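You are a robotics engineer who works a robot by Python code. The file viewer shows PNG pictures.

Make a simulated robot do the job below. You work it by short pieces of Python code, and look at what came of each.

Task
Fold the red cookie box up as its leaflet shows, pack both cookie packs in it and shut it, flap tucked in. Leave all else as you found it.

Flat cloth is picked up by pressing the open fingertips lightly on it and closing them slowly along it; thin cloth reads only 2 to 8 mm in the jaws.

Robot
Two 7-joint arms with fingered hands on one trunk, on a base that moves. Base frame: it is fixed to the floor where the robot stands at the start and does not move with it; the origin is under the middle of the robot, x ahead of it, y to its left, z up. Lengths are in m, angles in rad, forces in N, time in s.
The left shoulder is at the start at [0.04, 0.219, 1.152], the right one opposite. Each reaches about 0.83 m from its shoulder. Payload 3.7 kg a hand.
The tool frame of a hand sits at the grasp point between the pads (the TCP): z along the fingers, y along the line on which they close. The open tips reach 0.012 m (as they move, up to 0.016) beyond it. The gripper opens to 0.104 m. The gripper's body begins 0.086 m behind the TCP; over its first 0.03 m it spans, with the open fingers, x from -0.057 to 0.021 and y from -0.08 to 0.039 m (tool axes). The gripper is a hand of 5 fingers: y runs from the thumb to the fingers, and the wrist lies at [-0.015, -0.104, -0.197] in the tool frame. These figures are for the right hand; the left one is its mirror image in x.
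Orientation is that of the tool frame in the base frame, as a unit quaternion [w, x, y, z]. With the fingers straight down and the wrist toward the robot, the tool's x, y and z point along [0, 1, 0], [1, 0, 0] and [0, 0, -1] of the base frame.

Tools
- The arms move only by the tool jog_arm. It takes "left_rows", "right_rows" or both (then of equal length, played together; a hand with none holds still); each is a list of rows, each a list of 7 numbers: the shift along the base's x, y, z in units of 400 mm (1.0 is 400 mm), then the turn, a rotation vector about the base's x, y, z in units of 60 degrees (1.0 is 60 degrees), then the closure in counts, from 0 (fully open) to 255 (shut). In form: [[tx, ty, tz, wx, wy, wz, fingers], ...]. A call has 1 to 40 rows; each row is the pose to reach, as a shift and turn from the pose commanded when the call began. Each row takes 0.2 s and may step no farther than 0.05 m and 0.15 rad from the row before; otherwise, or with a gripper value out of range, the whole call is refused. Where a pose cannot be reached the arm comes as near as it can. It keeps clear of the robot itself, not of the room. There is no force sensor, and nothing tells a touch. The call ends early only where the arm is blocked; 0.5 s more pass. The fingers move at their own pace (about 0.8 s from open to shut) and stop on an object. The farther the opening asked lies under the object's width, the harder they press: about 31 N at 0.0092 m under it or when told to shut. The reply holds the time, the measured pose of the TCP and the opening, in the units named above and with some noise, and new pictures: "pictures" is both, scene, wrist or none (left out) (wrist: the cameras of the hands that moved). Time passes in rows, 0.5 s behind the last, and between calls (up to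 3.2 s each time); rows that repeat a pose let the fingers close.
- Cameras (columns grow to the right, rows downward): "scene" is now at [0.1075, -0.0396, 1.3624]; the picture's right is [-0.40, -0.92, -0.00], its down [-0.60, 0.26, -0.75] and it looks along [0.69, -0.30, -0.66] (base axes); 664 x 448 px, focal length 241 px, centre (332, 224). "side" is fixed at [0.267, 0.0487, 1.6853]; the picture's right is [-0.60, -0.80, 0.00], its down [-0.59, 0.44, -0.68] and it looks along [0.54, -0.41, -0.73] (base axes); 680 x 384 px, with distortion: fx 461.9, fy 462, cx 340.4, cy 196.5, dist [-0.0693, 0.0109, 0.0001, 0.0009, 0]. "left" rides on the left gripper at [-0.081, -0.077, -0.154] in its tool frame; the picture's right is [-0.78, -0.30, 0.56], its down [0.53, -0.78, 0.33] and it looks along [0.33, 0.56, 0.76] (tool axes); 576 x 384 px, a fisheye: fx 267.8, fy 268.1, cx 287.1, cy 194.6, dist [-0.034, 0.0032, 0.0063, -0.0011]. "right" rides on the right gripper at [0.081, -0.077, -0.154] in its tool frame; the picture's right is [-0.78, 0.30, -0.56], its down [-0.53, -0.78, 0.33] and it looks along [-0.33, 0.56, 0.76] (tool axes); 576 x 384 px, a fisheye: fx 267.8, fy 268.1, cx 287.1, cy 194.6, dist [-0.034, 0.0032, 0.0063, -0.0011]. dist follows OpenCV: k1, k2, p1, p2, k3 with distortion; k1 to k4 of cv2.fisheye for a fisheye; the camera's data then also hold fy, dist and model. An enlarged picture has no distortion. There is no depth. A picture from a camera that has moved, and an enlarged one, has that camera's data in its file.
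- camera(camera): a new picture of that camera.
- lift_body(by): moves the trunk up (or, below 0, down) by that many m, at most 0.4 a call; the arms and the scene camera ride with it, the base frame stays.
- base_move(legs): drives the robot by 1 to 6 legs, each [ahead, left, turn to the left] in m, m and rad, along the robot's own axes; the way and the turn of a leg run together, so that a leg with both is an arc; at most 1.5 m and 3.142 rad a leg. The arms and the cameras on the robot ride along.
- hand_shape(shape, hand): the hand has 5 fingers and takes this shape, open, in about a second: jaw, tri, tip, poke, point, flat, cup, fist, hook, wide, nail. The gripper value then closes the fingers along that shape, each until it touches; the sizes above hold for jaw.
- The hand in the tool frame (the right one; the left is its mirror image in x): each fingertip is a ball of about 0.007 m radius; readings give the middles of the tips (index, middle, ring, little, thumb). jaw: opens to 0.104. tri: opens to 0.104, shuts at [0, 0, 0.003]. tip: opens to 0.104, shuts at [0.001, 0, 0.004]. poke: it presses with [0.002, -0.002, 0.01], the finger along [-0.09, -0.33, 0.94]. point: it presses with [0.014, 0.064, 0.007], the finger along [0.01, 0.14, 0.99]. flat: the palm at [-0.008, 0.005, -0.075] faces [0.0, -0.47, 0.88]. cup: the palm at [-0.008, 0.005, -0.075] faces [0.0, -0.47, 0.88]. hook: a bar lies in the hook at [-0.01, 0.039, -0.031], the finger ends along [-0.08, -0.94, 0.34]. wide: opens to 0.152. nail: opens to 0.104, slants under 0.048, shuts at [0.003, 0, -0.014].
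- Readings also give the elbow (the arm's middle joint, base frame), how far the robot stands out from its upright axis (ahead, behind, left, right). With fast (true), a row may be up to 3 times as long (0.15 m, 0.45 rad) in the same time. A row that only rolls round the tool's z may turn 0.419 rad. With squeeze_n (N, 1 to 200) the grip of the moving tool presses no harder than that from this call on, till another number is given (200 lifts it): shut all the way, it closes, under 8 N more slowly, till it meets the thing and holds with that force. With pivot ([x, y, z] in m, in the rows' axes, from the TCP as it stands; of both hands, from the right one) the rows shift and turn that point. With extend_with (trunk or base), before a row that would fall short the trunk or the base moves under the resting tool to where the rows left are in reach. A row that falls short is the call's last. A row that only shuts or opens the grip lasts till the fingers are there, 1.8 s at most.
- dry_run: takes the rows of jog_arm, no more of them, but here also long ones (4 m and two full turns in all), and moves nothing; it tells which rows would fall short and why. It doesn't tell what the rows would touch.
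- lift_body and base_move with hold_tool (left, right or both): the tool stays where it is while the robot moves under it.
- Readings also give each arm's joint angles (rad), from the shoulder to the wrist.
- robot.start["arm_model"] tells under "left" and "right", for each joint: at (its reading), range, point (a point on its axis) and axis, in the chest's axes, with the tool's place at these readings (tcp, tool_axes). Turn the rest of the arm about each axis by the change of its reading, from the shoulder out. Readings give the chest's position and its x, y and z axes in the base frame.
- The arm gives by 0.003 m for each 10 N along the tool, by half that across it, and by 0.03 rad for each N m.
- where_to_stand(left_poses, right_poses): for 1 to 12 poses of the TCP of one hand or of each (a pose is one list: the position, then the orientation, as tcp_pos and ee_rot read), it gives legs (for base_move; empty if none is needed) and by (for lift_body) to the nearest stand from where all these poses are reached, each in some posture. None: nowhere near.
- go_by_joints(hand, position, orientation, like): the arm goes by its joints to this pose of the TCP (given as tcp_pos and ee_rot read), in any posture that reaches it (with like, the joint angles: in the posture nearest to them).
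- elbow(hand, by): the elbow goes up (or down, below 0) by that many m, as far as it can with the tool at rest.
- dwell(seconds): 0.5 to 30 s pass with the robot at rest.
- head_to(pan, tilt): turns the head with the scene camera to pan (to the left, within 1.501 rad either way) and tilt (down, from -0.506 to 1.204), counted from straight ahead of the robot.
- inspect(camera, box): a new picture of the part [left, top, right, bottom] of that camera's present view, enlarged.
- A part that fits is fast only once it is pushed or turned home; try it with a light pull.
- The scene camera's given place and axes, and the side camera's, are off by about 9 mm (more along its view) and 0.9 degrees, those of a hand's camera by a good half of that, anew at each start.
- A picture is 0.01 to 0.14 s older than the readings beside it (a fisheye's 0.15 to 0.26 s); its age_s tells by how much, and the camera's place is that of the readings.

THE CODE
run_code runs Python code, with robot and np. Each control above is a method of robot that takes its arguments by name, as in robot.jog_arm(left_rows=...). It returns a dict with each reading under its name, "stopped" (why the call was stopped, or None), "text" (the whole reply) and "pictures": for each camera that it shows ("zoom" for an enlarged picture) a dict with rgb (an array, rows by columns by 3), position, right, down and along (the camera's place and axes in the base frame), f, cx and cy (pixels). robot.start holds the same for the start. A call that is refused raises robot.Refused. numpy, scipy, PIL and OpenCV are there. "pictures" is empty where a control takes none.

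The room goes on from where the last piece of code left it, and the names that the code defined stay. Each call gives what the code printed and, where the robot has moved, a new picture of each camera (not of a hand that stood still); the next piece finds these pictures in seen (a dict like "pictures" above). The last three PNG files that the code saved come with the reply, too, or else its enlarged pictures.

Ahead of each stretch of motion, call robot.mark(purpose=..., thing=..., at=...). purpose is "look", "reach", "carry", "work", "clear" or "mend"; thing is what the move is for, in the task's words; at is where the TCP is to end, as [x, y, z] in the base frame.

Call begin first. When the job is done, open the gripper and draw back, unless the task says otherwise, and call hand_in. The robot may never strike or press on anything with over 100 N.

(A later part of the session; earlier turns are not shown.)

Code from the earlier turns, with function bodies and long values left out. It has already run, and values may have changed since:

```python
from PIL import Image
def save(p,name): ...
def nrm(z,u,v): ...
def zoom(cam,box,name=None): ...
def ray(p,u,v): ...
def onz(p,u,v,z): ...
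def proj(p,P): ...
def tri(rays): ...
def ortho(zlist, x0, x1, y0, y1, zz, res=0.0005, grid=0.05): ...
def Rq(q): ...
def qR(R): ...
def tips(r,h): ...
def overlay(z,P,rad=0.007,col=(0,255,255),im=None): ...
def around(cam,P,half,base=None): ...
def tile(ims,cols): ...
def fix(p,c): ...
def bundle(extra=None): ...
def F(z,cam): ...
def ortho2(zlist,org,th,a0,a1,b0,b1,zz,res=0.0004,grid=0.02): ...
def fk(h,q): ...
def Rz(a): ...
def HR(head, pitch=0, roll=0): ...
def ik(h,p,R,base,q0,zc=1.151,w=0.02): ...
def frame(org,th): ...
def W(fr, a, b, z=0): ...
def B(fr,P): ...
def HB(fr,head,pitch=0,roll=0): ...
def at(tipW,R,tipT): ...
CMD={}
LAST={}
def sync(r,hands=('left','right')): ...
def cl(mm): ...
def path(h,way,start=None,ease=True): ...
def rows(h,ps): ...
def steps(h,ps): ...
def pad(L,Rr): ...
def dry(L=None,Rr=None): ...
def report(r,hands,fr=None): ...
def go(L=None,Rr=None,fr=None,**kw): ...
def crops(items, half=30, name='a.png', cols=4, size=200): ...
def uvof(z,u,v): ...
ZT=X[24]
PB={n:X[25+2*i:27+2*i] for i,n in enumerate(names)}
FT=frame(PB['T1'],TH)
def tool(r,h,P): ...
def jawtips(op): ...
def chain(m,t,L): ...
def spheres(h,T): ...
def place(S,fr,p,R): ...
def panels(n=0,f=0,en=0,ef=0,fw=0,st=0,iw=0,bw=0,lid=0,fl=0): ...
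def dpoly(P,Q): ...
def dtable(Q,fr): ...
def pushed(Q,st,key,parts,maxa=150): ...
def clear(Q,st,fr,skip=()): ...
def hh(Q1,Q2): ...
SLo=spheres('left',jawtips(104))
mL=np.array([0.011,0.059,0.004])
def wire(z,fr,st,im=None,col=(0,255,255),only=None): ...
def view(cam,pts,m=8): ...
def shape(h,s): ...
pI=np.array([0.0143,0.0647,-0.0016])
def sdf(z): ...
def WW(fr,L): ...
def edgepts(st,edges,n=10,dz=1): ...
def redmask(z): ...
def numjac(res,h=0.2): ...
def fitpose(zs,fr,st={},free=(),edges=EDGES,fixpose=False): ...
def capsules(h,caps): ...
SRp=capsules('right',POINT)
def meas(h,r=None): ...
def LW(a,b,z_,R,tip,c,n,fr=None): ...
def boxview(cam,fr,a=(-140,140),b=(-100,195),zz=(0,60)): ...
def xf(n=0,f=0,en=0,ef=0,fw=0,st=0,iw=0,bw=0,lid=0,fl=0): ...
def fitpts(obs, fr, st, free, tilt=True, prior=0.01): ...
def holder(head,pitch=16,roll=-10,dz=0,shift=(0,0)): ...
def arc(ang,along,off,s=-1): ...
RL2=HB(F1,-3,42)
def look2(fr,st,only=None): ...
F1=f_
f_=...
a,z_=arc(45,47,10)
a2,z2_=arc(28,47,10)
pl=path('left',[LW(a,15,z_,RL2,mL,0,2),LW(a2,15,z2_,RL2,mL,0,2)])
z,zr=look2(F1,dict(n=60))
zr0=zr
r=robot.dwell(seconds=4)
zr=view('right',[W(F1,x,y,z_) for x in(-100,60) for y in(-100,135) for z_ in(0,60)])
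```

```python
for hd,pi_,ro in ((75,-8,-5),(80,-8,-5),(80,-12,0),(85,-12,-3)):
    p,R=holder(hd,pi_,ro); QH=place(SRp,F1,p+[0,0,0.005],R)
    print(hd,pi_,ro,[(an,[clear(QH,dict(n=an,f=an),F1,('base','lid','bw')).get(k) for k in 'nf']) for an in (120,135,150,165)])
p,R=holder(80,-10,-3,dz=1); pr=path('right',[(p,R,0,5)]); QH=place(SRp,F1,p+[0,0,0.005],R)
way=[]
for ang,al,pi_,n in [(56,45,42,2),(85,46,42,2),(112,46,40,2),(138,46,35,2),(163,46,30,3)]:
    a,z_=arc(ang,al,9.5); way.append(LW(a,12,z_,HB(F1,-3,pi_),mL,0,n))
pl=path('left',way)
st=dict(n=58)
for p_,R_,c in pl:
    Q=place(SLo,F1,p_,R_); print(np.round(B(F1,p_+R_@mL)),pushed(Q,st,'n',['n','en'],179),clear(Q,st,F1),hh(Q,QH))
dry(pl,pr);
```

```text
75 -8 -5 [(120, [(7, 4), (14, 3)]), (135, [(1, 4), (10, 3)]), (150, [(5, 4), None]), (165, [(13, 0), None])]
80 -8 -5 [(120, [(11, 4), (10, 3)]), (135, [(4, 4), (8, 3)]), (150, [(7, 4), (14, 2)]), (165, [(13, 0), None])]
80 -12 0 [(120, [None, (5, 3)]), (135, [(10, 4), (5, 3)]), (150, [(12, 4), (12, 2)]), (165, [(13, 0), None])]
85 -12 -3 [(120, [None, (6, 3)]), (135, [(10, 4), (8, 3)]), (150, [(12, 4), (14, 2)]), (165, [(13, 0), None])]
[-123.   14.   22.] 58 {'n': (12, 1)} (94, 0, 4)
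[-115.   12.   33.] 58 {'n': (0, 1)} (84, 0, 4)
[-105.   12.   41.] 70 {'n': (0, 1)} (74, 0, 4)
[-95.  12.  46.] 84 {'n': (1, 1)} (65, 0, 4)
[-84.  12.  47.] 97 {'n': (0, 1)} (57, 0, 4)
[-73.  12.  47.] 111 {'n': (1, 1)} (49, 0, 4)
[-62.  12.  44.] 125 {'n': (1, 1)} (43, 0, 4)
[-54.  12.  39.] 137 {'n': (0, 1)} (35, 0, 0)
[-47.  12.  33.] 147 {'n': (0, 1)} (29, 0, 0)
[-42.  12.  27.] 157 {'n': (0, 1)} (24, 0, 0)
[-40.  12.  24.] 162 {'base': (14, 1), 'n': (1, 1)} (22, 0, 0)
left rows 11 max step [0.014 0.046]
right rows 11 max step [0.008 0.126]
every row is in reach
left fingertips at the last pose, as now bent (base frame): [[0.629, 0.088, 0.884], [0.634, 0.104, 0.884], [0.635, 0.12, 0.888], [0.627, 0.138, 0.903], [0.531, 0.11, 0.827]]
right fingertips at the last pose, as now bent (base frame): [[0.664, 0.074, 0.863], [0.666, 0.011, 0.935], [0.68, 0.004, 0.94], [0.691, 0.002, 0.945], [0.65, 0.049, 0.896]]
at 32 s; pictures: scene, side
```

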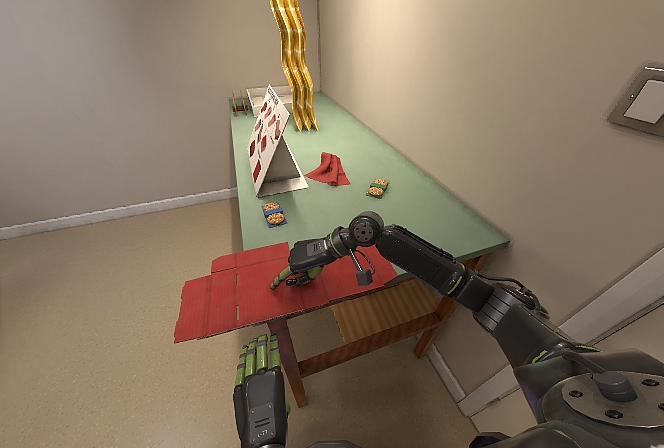

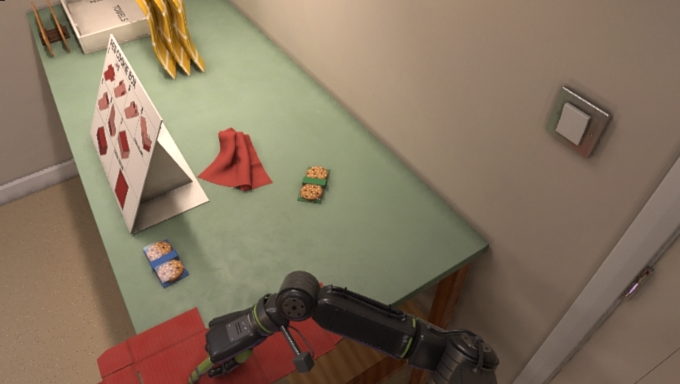

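```python
robot.mark(purpose='work',thing='near side wall of the box: crease it well over so it stands',at=list(pl[-1][0]))
r=go(pl,pr,fr=F1); print(r['left_fingertips'],r['right_fingertips'])
z,zr=look2(F1,dict(n=160))
```

```text
["left joints allow a turn about the tool's z of: [5.061, -0.873]", "right joints allow a turn about the tool's z of: [1.571, -2.793]"]
left tcp [0.5784 0.1018 0.8639] err mm [-2.6  0.1  6.8] rot err deg [-0.4 -1.7 -0.2] w 0.1031 q [ 0.39  0.31 -1.25  2.23 -0.6  -1.5   1.07] elb [0.35 0.42 0.87]
  tips(box mm) [[-47.0, -4.4, 31.9], [-40.1, 11.4, 34.7], [-44.1, 28.2, 36.1], [-55.9, 44.7, 50.3], [-145.6, 5.9, -28.9]]
right tcp [0.6601 0.0112 0.8796] err mm [-0.2  1.6  4.6] rot err deg [ 0.8 -0.7 -0.3] w 0.096 q [ 0.89  0.58 -0.82  1.78  1.19 -1.49 -0.4 ] elb [ 0.45 -0.26  0.99]
  tips(box mm) [[-7.0, -15.5, 8.9], [1.8, -76.7, 78.9], [16.0, -81.9, 83.8], [27.4, -82.5, 90.0], [-18.7, -39.2, 41.1]]
[[-0.0053, 0.0569, 0.0027], [0.0109, 0.0635, 0.0035], [0.0274, 0.06, -0.0003], [0.0432, 0.0567, -0.0191], [-0.0003, -0.0593, 0.0023]] [[0.0135, 0.0614, 0.0007], [-0.0102, -0.0073, -0.058], [-0.0254, -0.0104, -0.0615], [-0.0371, -0.0099, -0.0672], [0.0189, 0.0312, -0.0275]]
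at 35 s; pictures: scene, right, left, side, a.png
```

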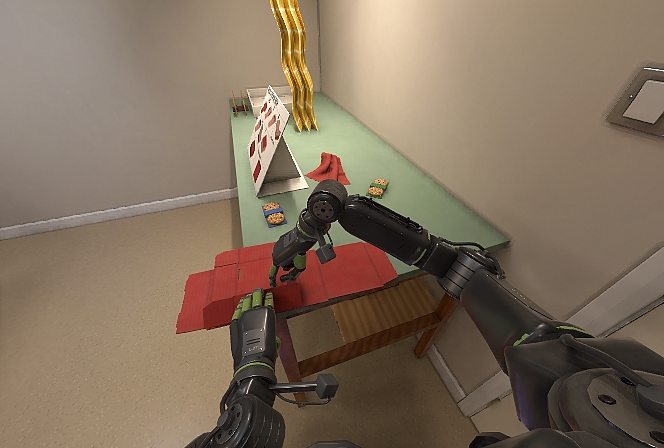

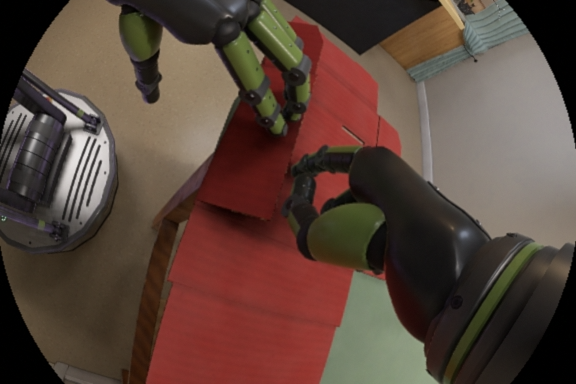

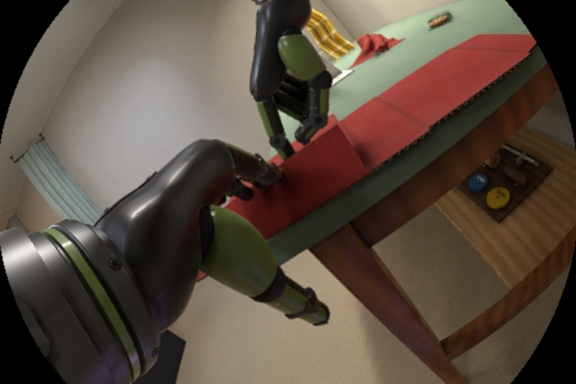

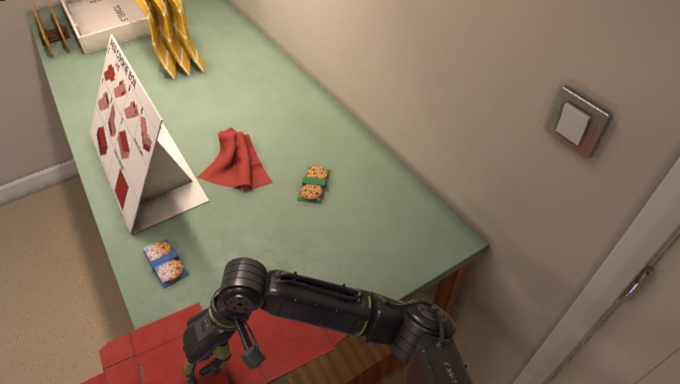

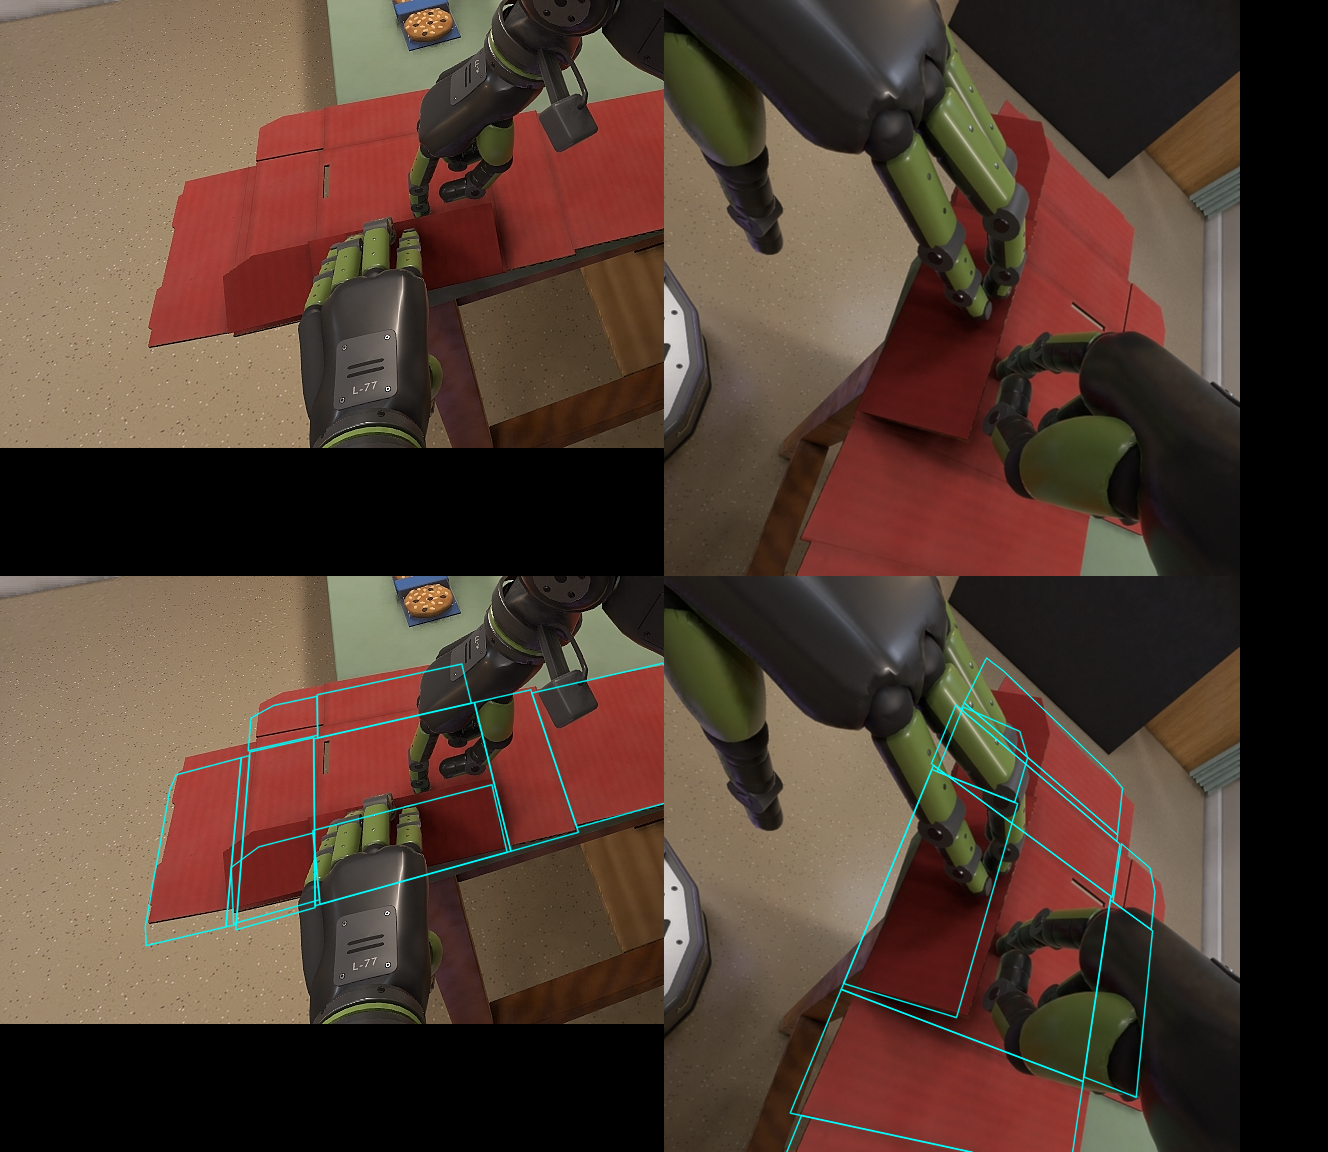

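```python
f_,s_=fitpts([(z,(493,203),'n',(-137,-72,0)),(z,(149,346),'iw',(-76,188.5,2)),(z,(185,181),'iw',(76,188.5,2)),(z,(260,128),'ef',(125,130,2)),(z,(223,275),'en',(-125,130,0)),
 (z,(327,165),'base',(63,66.6,2)),(z,(575,254),'bw',(-81.5,-131,2)),(zr,(966-664,438),'n',(-137,-72,0)),(zr,(861-664,411),'n',(-81.5,-72,0)),(zr,(800-664,538),'bw',(-81.5,-131,2)),(zr,(1043-664,122),'en',(-125,130,0))],F1,dict(n=145),['n','en','f','fw','bw'])
print(B(f_,tips(r,'left')))
zl=view('left',[W(f_,x,y,z_) for x in(-90,-20) for y in(-90,-20) for z_ in(-10,60)])
zr2=view('right',[W(f_,x,y,z_) for x in(-90,-25) for y in(-85,-50) for z_ in(0,45)])
Image.fromarray(tile([zl['rgb'],zr2['rgb']],2)).save('a.png')
```

```text
shift [10.  -2.3 -2.2] rot [ 1.   0.3 -2.3] yaw -8.7 table frame [ 82.3 -47.8] {'n': 141.2, 'en': -17.9, 'f': -0.7, 'fw': -1.1, 'bw': -1.0} res [2.1 0.6 0.5 0.3 0.4 0.5 0.1 0.8 2.2 1.2 1. ]
[[ -56.8362   -4.4994   31.9247]
 [ -50.5701   11.6157   34.6956]
 [ -55.3082   28.1871   36.067 ]
 [ -67.7737   44.1848   50.3026]
 [-155.7991    1.8472  -28.8509]]
at 35 s; pictures: a.png
```

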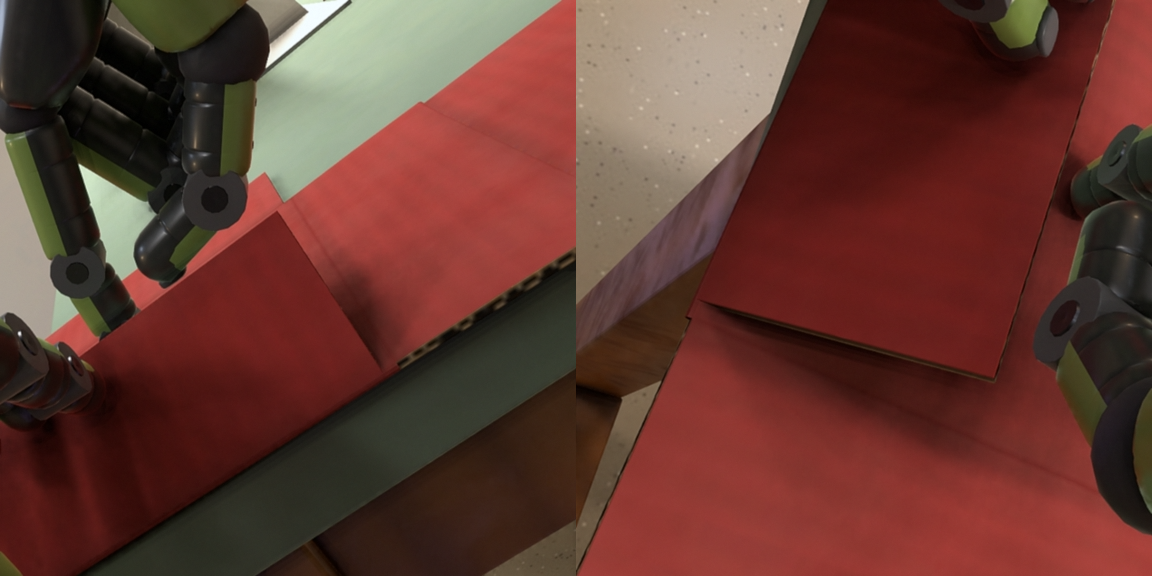

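```python
z=view('scene',[W(f_,a,b,z_) for a in(-90,-20) for b in(-80,140) for z_ in (0,50)])
zr=view('right',[W(f_,x,y,z_) for x in(-90,-25) for y in(30,135) for z_ in(0,55)])
s0_=dict(s_);s0_['en']=0
Image.fromarray(tile([z['rgb'],zr['rgb'],wire(z,f_,s0_,im=wire(z,f_,s_),col=(255,255,0),only=('en',)),wire(zr,f_,s0_,im=wire(zr,f_,s_),col=(255,255,0),only=('en',))],2)).save('a.png')
```

```text
at 35 s; pictures: a.png
```

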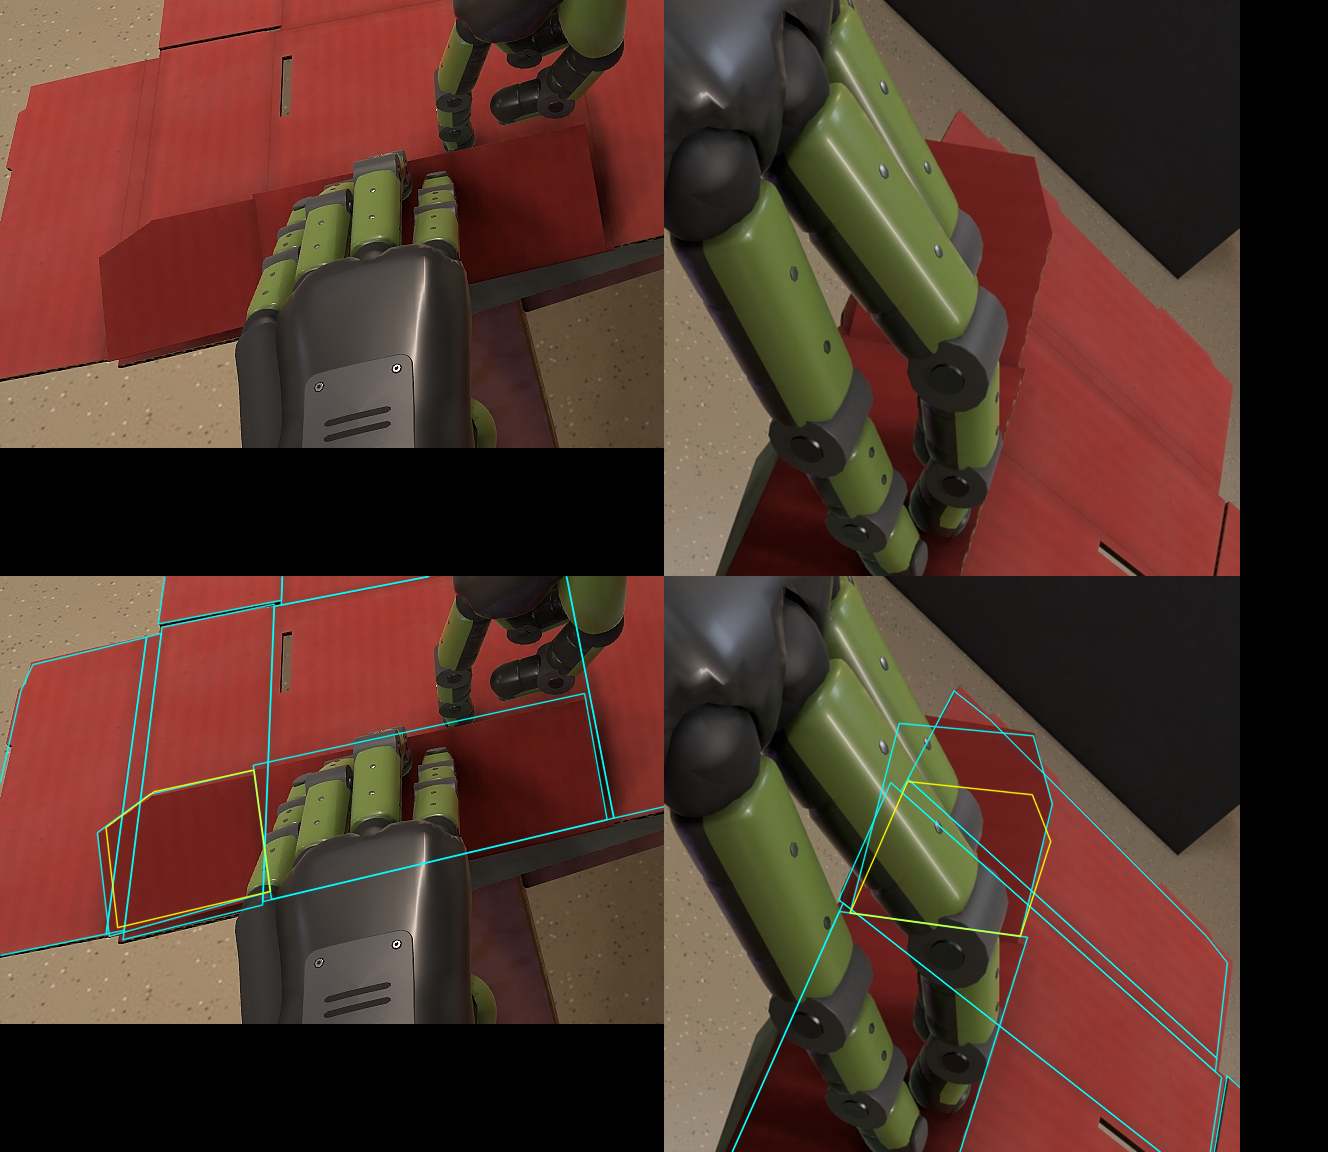

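```python
F1=f_
robot.mark(purpose='work',thing='near side wall of the box: hold the crease',at=list(CMD['left'][0]))
robot.dwell(seconds=5)
way=[]
for ang,al,off,pi_,n in [(118,44,10,33,2),(88,47,11,36,2),(62,52,14,36,2)]:
    a,z_=arc(ang,al,off); way.append(LW(a,15,z_,HB(F1,-3,pi_),mL,0,n))
pl=path('left',way)
robot.mark(purpose='clear',thing='near side wall of the box',at=list(pl[-1][0]))
r=go(pl,fr=F1)
z,zr=look2(F1,dict(n=80))
```

```text
["left joints allow a turn about the tool's z of: [4.189, 0.0]"]
left tcp [0.516  0.1161 0.8691] err mm [-1.6 -0.3  0.6] rot err deg [0.1 0.2 0.1] w 0.1031 q [ 0.27  0.4  -1.4   2.38 -0.85 -1.51  1.1 ] elb [0.31 0.45 0.86]
  tips(box mm) [[-123.0, -1.6, 40.6], [-119.8, 14.4, 40.5], [-119.6, 30.6, 43.6], [-133.4, 47.5, 58.1], [-217.0, 8.3, -26.9]]
at 42 s; pictures: scene, right, left, side, a.png
```

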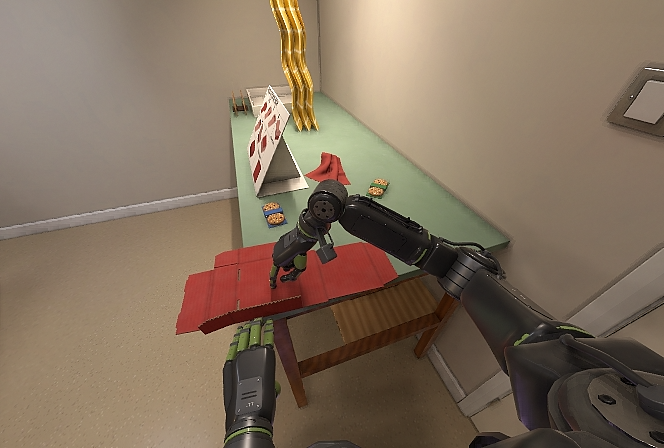

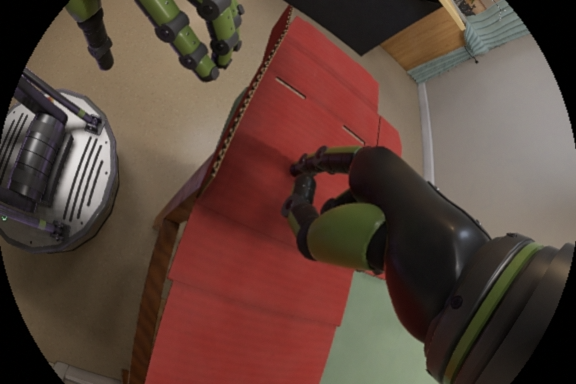

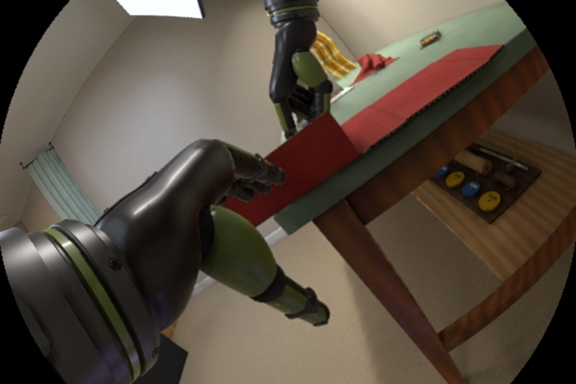

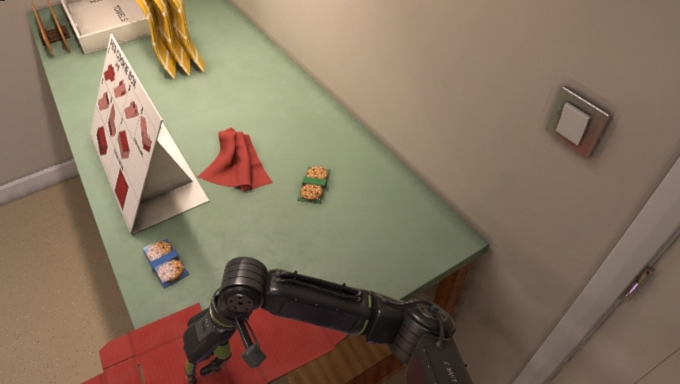

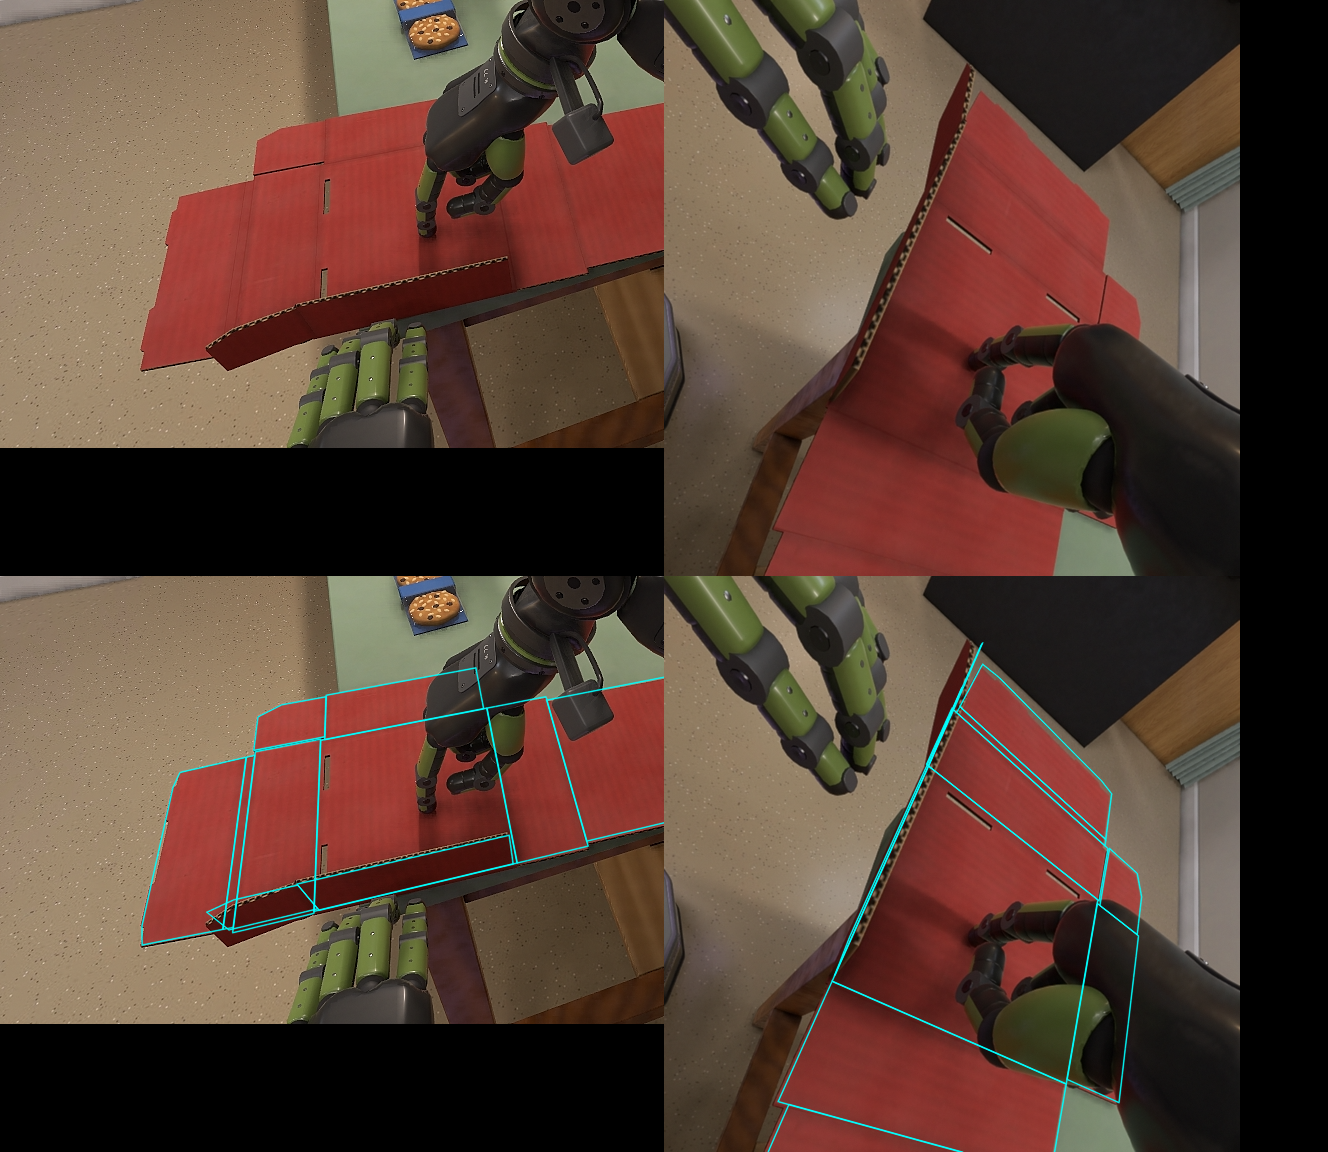

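```python
f_,s_=fitpts([(z,(507,257),'n',(-137,-72,2)),(z,(141,370),'iw',(-76,188.5,2)),(z,(179,197),'iw',(76,188.5,2)),(z,(257,141),'ef',(125,130,2)),(z,(206,348),'en',(-125,130,1)),(z,(228,370),'en',(-85,130,0)),
 (z,(327,179),'base',(63,66.6,2)),(z,(587,273),'bw',(-81.5,-131,2)),(z,(547,123),'bw',(81.5,-131,2)),(zr,(856-664,368),'n',(-137,-72,1)),(zr,(832-664,403),'n',(-81.5,-72,1)),(zr,(775-664,527),'bw',(-81.5,-131,2)),(zr,(971-664,66),'en',(-125,130,1)),(zr,(1109-664,219),'iw',(76,188.5,2))],F1,dict(n=82,en=-10),['n','en','f','fw','bw'])
F1=f_; ST=dict(n=s_['n'],en=s_['en'])
print(B(F1,tips(r,'right'))[0], B(F1,np.r_[PB['T1'],ZT]), B(F1,W(FT,200,0)))
zc=view('scene',[W(f_,a,b,z_) for a in(-90,-70) for b in(-80,-40) for z_ in (0,55)],m=4); save(zc,'a.png')
```

```text
shift [ 0.2  0.6 -3.8] rot [ 0.4 -0.3 -0.1] yaw -8.8 table frame [ 82.6 -47.2] {'n': 84.1, 'en': -8.8, 'f': 0.5, 'fw': -0.4, 'bw': -0.6} res [0.6 0.8 0.7 0.3 1.1 0.8 0.9 0.2 1.9 0.3 1.7 2.  0.8 0.7]
[-16.1811 -15.1985   8.3436] [-85.9775  40.6698   0.    ] [113.4219  56.1574   0.    ]
at 42 s; pictures: a.png
```

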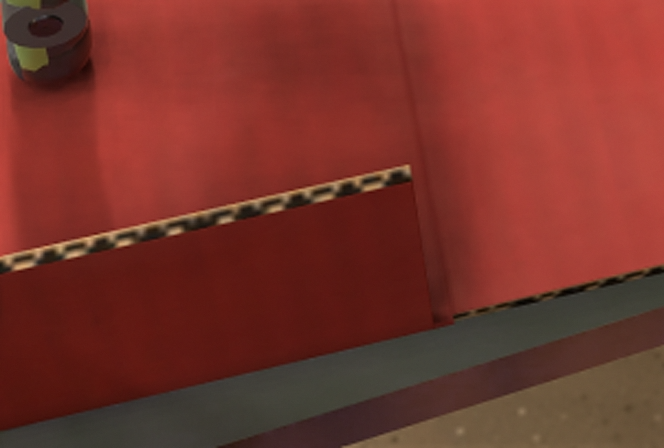

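```python
RL3=CMD['left'][1]
way=[]
for ang,al,off,n in [(84,46,10,2),(114,46,9,2)]:
    a,z_=arc(ang,al,off); way.append(LW(a,8,z_,RL3,mL,0,n))
pl=path('left',way)
p,R,c=CMD['right']; pr=path('right',[(p+[0,0,-0.003],R,0,2)])
robot.mark(purpose='work',thing='near side wall of the box: hold it past upright to set it',at=list(pl[-1][0]))
r=go(pl,pr,fr=F1)
zA=view('right',[W(F1,x,y,z_) for x in(-100,60) for y in(-100,135) for z_ in(0,60)])
r=robot.dwell(seconds=15); report(r,['left','right'],F1)
a,z_=arc(70,54,14)
pl=path('left',[LW(a,20,z_,RL3,mL,0,3)])
robot.mark(purpose='clear',thing='near side wall of the box',at=list(pl[-1][0]))
r=go(pl,fr=F1)
z,zr=look2(F1,ST)
Image.fromarray(wire(zA,F1,dict(n=112,en=-9))).save('b.png')
```

```text
["left joints allow a turn about the tool's z of: [4.363, -1.047]", "right joints allow a turn about the tool's z of: [1.571, -2.793]"]
left tcp [0.5633 0.1019 0.8764] err mm [-0.3 -1.   1.6] rot err deg [0.  0.1 0.1] w 0.1031 q [ 0.38  0.35 -1.32  2.29 -0.7  -1.47  1.09] elb [0.35 0.43 0.87]
  tips(box mm) [[-74.4, -9.2, 48.0], [-71.7, 6.8, 48.0], [-71.4, 23.0, 50.1], [-84.9, 39.9, 65.5], [-168.2, 0.6, -19.7]]
right tcp [0.6596 0.0101 0.8783] err mm [-0.7  0.5  6.3] rot err deg [ 1.4 -0.6 -0. ] w 0.0 q [ 0.88  0.59 -0.82  1.78  1.2  -1.48 -0.4 ] elb [ 0.45 -0.26  0.99]
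  tips(box mm) [[-16.8, -14.3, 8.3], [-5.4, -77.1, 77.6], [9.0, -81.6, 82.4], [20.5, -81.8, 88.6], [-27.8, -40.2, 40.2]]
left tcp [0.5637 0.1023 0.8759] err mm [ 0.1 -0.6  1.1] rot err deg [ 0.1  0.1 -0. ] w 0.103 q [ 0.38  0.35 -1.32  2.29 -0.7  -1.47  1.09] elb [0.35 0.43 0.87]
  tips(box mm) [[-74.1, -8.8, 47.5], [-70.6, 7.0, 47.6], [-71.1, 23.4, 49.6], [-84.5, 40.3, 65.1], [-167.8, 1.2, -19.6]]
right tcp [0.6601 0.0105 0.8781] err mm [-0.2  0.9  6.1] rot err deg [ 1.5 -0.6 -0. ] w 0.0962 q [ 0.88  0.58 -0.82  1.78  1.2  -1.48 -0.4 ] elb [ 0.45 -0.26  0.99]
  tips(box mm) [[-17.5, -13.4, 8.7], [-5.0, -76.7, 77.4], [9.5, -81.3, 82.2], [20.9, -81.5, 88.4], [-27.3, -39.7, 40.1]]
["left joints allow a turn about the tool's z of: [4.363, -0.175]"]
left tcp [0.5235 0.1212 0.8737] err mm [-0.3 -0.1 -1.4] rot err deg [ 0.  -0.1  0.1] w 0.1027 q [ 0.29  0.41 -1.38  2.39 -0.81 -1.5   1.09] elb [0.32 0.45 0.87]
  tips(box mm) [[-116.7, 3.8, 45.4], [-113.3, 19.7, 45.5], [-113.9, 36.0, 47.5], [-127.4, 52.9, 62.9], [-210.3, 13.5, -21.9]]
at 59 s; pictures: scene, left, side, a.png, b.png
```

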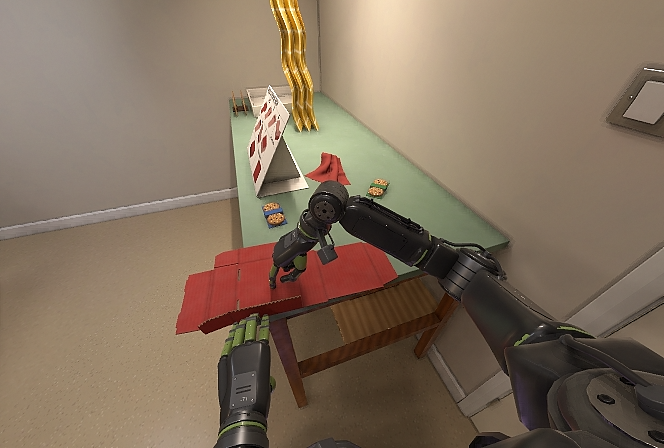

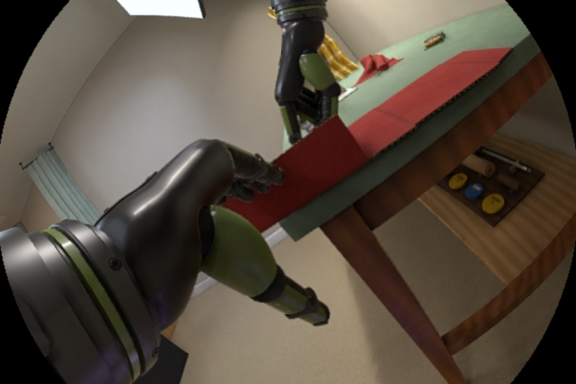

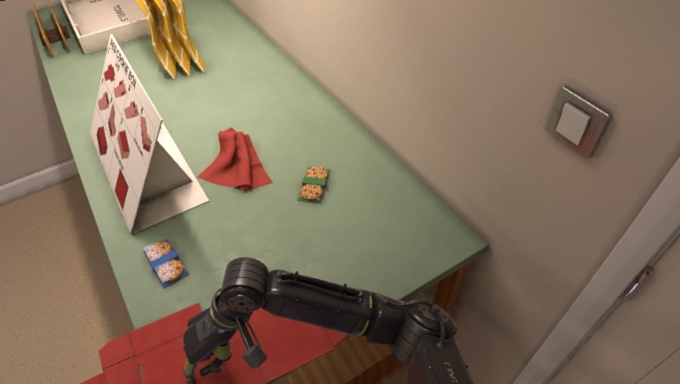

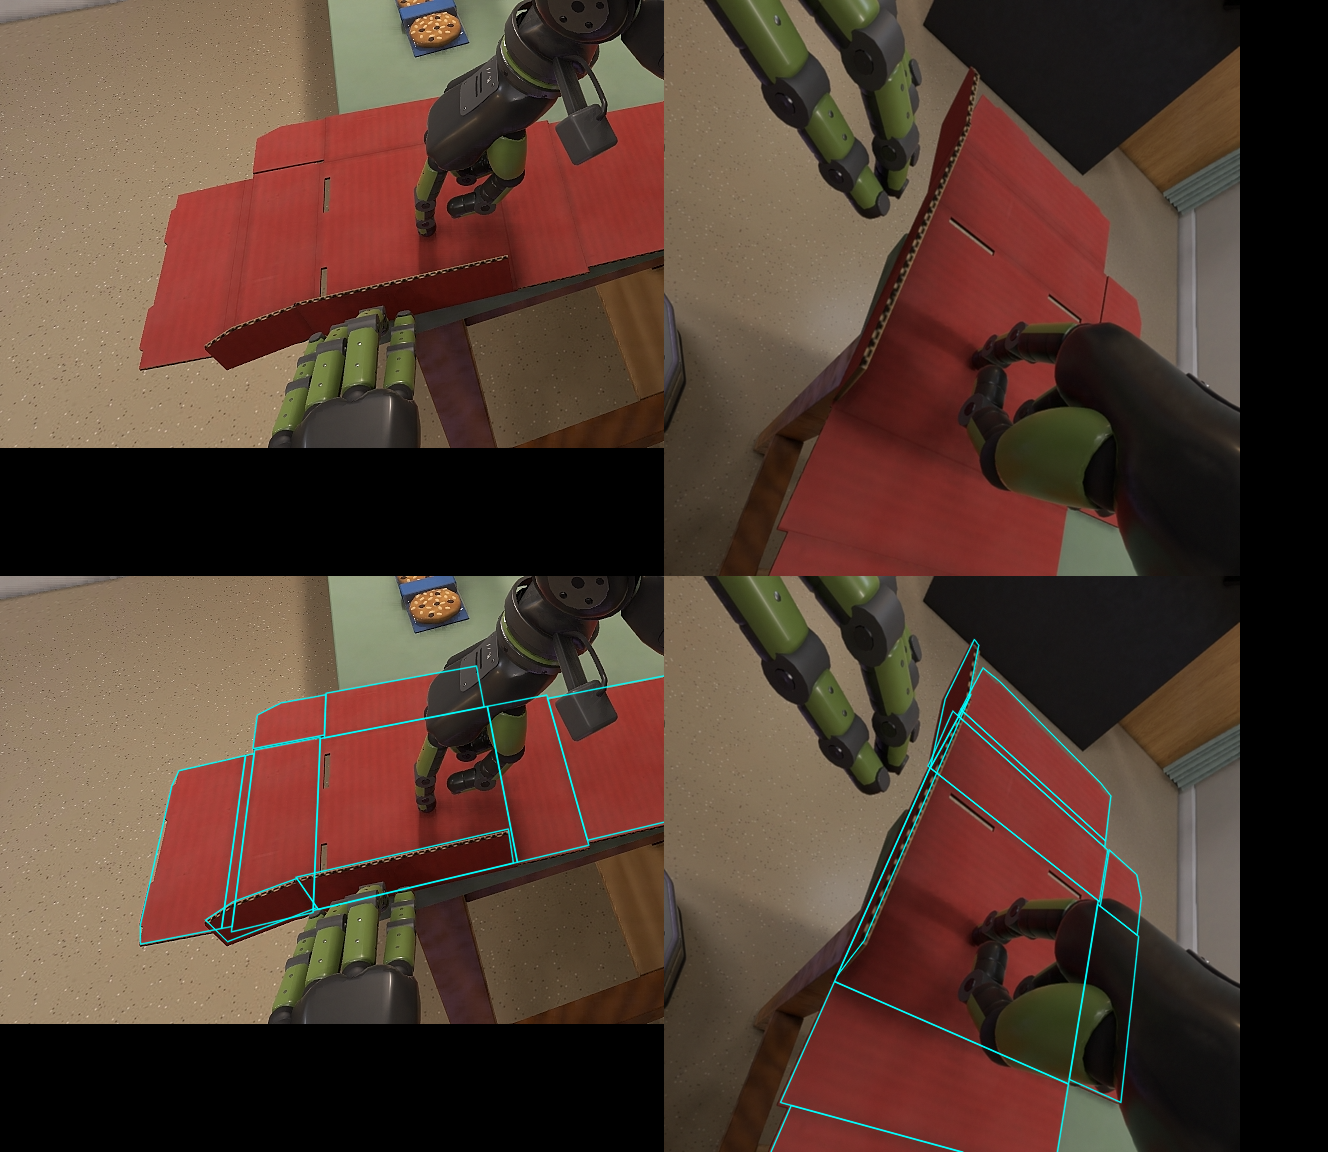

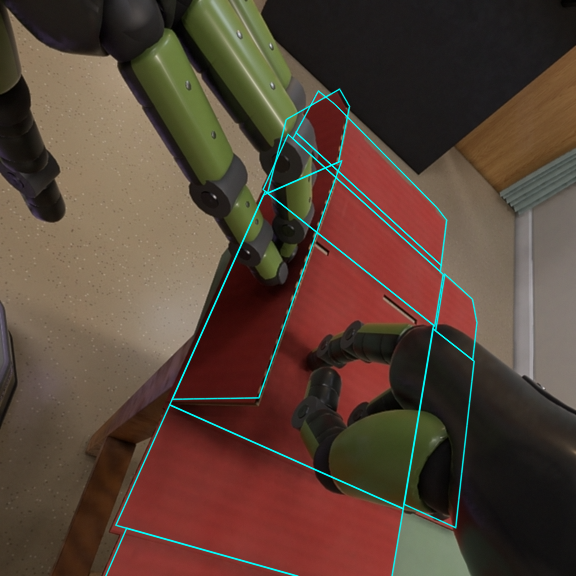

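```python
pc,Rc,_=CMD['right']; tipc=pc+Rc@pI; print(B(F1,tipc))
p1,R1=holder(76,15,-10,dz=1); p2,R2=holder(76,15,-10,dz=1,shift=(-6,15))
pr=path('right',[(p1,R1,0,5),(p1,R1,0,1),(p2,R2,0,3)])
pl=path('left',[LW(-88,45,76,HB(F1,-4,30),mL,0,3),LW(-20,75,84,HB(F1,-5,12),mL,0,3),LW(40,85,84,HB(F1,-6,0),mL,0,3),LW(175,90,62,HB(F1,-8,0),mL,0,5)])
d,n=pad(pl,pr)
for (p_,R_,c),(q,Rq_,_) in zip(d['left'],d['right']):
    Q=place(SLo,F1,p_,R_); QH=place(SRp,F1,q+[0,0,0.005],Rq_); print(clear(Q,ST,F1),hh(Q,QH),clear(QH,dict(n=84),F1,('base','bw','lid')))
print([clear(QH-np.array([-6,15,0,0,0]),dict(f=an),F1,('base','bw','lid')) for an in (120,135,150)])
dry(pl,pr);
```

```text
[-16.886  -12.5879   2.    ]
{'n': (14, 1)} (78, 0, 4) {'table': (0, 0)}
{'n': (8, 1)} (78, 0, 0) {'table': (0, 0)}
{'n': (12, 1)} (77, 0, 0) {'table': (0, 0)}
{} (76, 0, 0) {'table': (0, 0)}
{} (79, 0, 0) {'table': (0, 0)}
{} (83, 0, 0) {'table': (0, 0)}
{} (85, 0, 0) {'table': (0, 0)}
{} (89, 0, 0) {'table': (0, 0)}
{} (99, 0, 0) {'n': (13, 4), 'table': (0, 0)}
{} (98, 4, 0) {'n': (13, 4), 'table': (0, 0)}
{} (96, 4, 0) {'n': (13, 4), 'table': (0, 0)}
{} (103, 4, 0) {'n': (13, 4), 'table': (0, 0)}
{} (114, 4, 0) {'n': (13, 4), 'table': (0, 0)}
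{} (120, 4, 0) {'n': (13, 4), 'table': (0, 0)}
[{'table': (0, 0)}, {'table': (0, 0)}, {'f': (11, 3), 'table': (0, 0)}]
left rows 14 max step [0.036 0.121]
right rows 14 max step [0.008 0.134]
every row is in reach
left fingertips at the last pose, as now bent (base frame): [[0.863, 0.131, 0.924], [0.87, 0.147, 0.923], [0.875, 0.162, 0.926], [0.877, 0.178, 0.946], [0.754, 0.171, 0.924]]
right fingertips at the last pose, as now bent (base frame): [[0.66, 0.088, 0.861], [0.644, 0.007, 0.903], [0.655, -0.003, 0.909], [0.665, -0.008, 0.915], [0.639, 0.057, 0.878]]
at 59 s; pictures: scene, side
```

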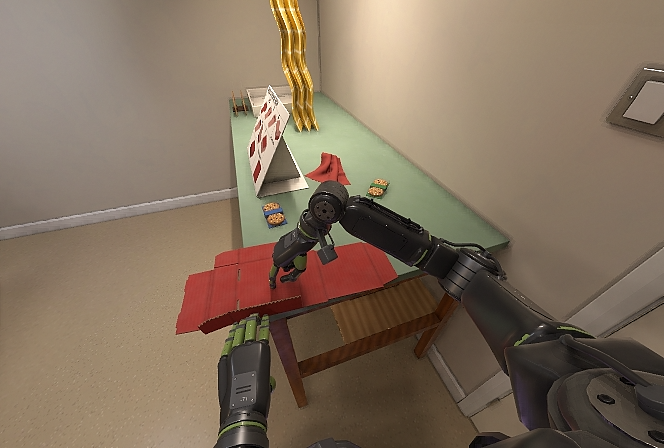

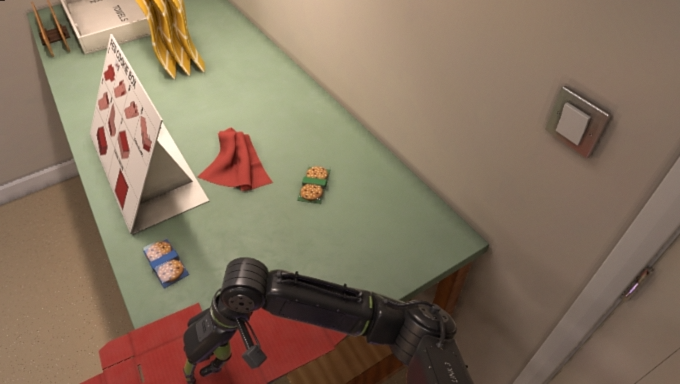

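```python
robot.mark(purpose='reach',thing='far side wall of the box',at=list(pl[-1][0]))
r=go(pl,pr,fr=F1)
r=shape('left','hook'); r2=robot.dwell(seconds=0.5); LAST['r']=r=r2; print(r['left_fingertips']); report(r,['left'],F1)
TL=tips(r,'left')
z=view('scene',[W(F1,a,b,z_) for a in(-100,190) for b in(-140,225) for z_ in (0,60)])
E2={'f':[0,1],'ef':[1,2,3],'iw':[1,3,5],'bw':[1,3],'lid':[1,3],'fl':[1,2,3]}
F1,_=fitpose([z],frame(W(F1,-6,15),F1['th']),ST,edges=E2); print(B(F1,tips(r,'right'))[0],B(F1,W(FT,200,0)),B(F1,TL))
Pm=TL.mean(0)
zz={c:F(around(c,Pm,hf),c) for c,hf in(('scene',40),('right',50),('left',110))}
Image.fromarray(tile([wire(z,F1,ST)]+[overlay(zz[c],TL) for c in zz],2)).save('a.png')
```

```text
["left joints allow a turn about the tool's z of: [1.222, -1.571]", "right joints allow a turn about the tool's z of: [1.92, -3.142]"]
left tcp [0.8115 0.1537 0.9276] err mm [0.6 0.3 2. ] rot err deg [-0.1  0.1  0.2] w 0.1028 q [ 1.06  0.16 -0.77  1.34  0.54 -1.44  0.44] elb [0.51 0.38 1.01]
  tips(box mm) [[172.0, 74.1, 65.0], [175.6, 90.4, 63.7], [177.9, 106.5, 66.1], [177.6, 122.9, 87.0], [57.4, 95.5, 66.3]]
right tcp [0.6521 0.0276 0.8517] err mm [-1.3  0.9  4.6] rot err deg [ 1.2 -0.5 -0.5] w 0.0 q [ 0.5   0.72 -0.65  1.96  1.15 -0.94 -0.52] elb [ 0.37 -0.3   0.94]
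  tips(box mm) [[-24.3, 2.2, 8.0], [-27.7, -84.1, 46.7], [-14.7, -91.6, 51.7], [-4.8, -95.3, 59.3], [-40.8, -33.6, 23.5]]
hook None [[-0.0074, 0.0357, -0.0142], [0.0097, 0.0391, -0.0079], [0.0278, 0.034, -0.0152], [0.0471, 0.0235, -0.0278], [-0.0499, 0.048, -0.042]] 0.0396
[[-0.0081, 0.0327, -0.0167], [0.0109, 0.0368, -0.0097], [0.0278, 0.0307, -0.0153], [0.0468, 0.0211, -0.0302], [-0.0495, 0.0486, -0.0421]]
left tcp [0.8115 0.1537 0.9276] err mm [0.6 0.3 2. ] rot err deg [-0.1  0.1  0.2] w 0.0396 q [ 1.06  0.16 -0.77  1.33  0.54 -1.44  0.44] elb [0.51 0.38 1.01]
  tips(box mm) [[146.9, 75.3, 84.7], [153.6, 93.6, 77.6], [149.8, 111.2, 83.2], [142.9, 131.3, 98.1], [157.1, 32.2, 110.1]]
shift mm [-0.9 -1.8] yaw -11.72 in table frame [ 77.  -33.7] {} inliers 70 153
[-14.8768 -11.6455   8.1059] [117.666  49.115   0.   ] [[150.1691  69.9472  84.6648]
 [155.8543  88.5212  77.6295]
 [151.215  105.8854  83.2097]
 [143.2785 125.6525  98.0906]
 [162.5393  27.3873 110.1121]]
at 65 s; pictures: scene, right, left, side, a.png
```

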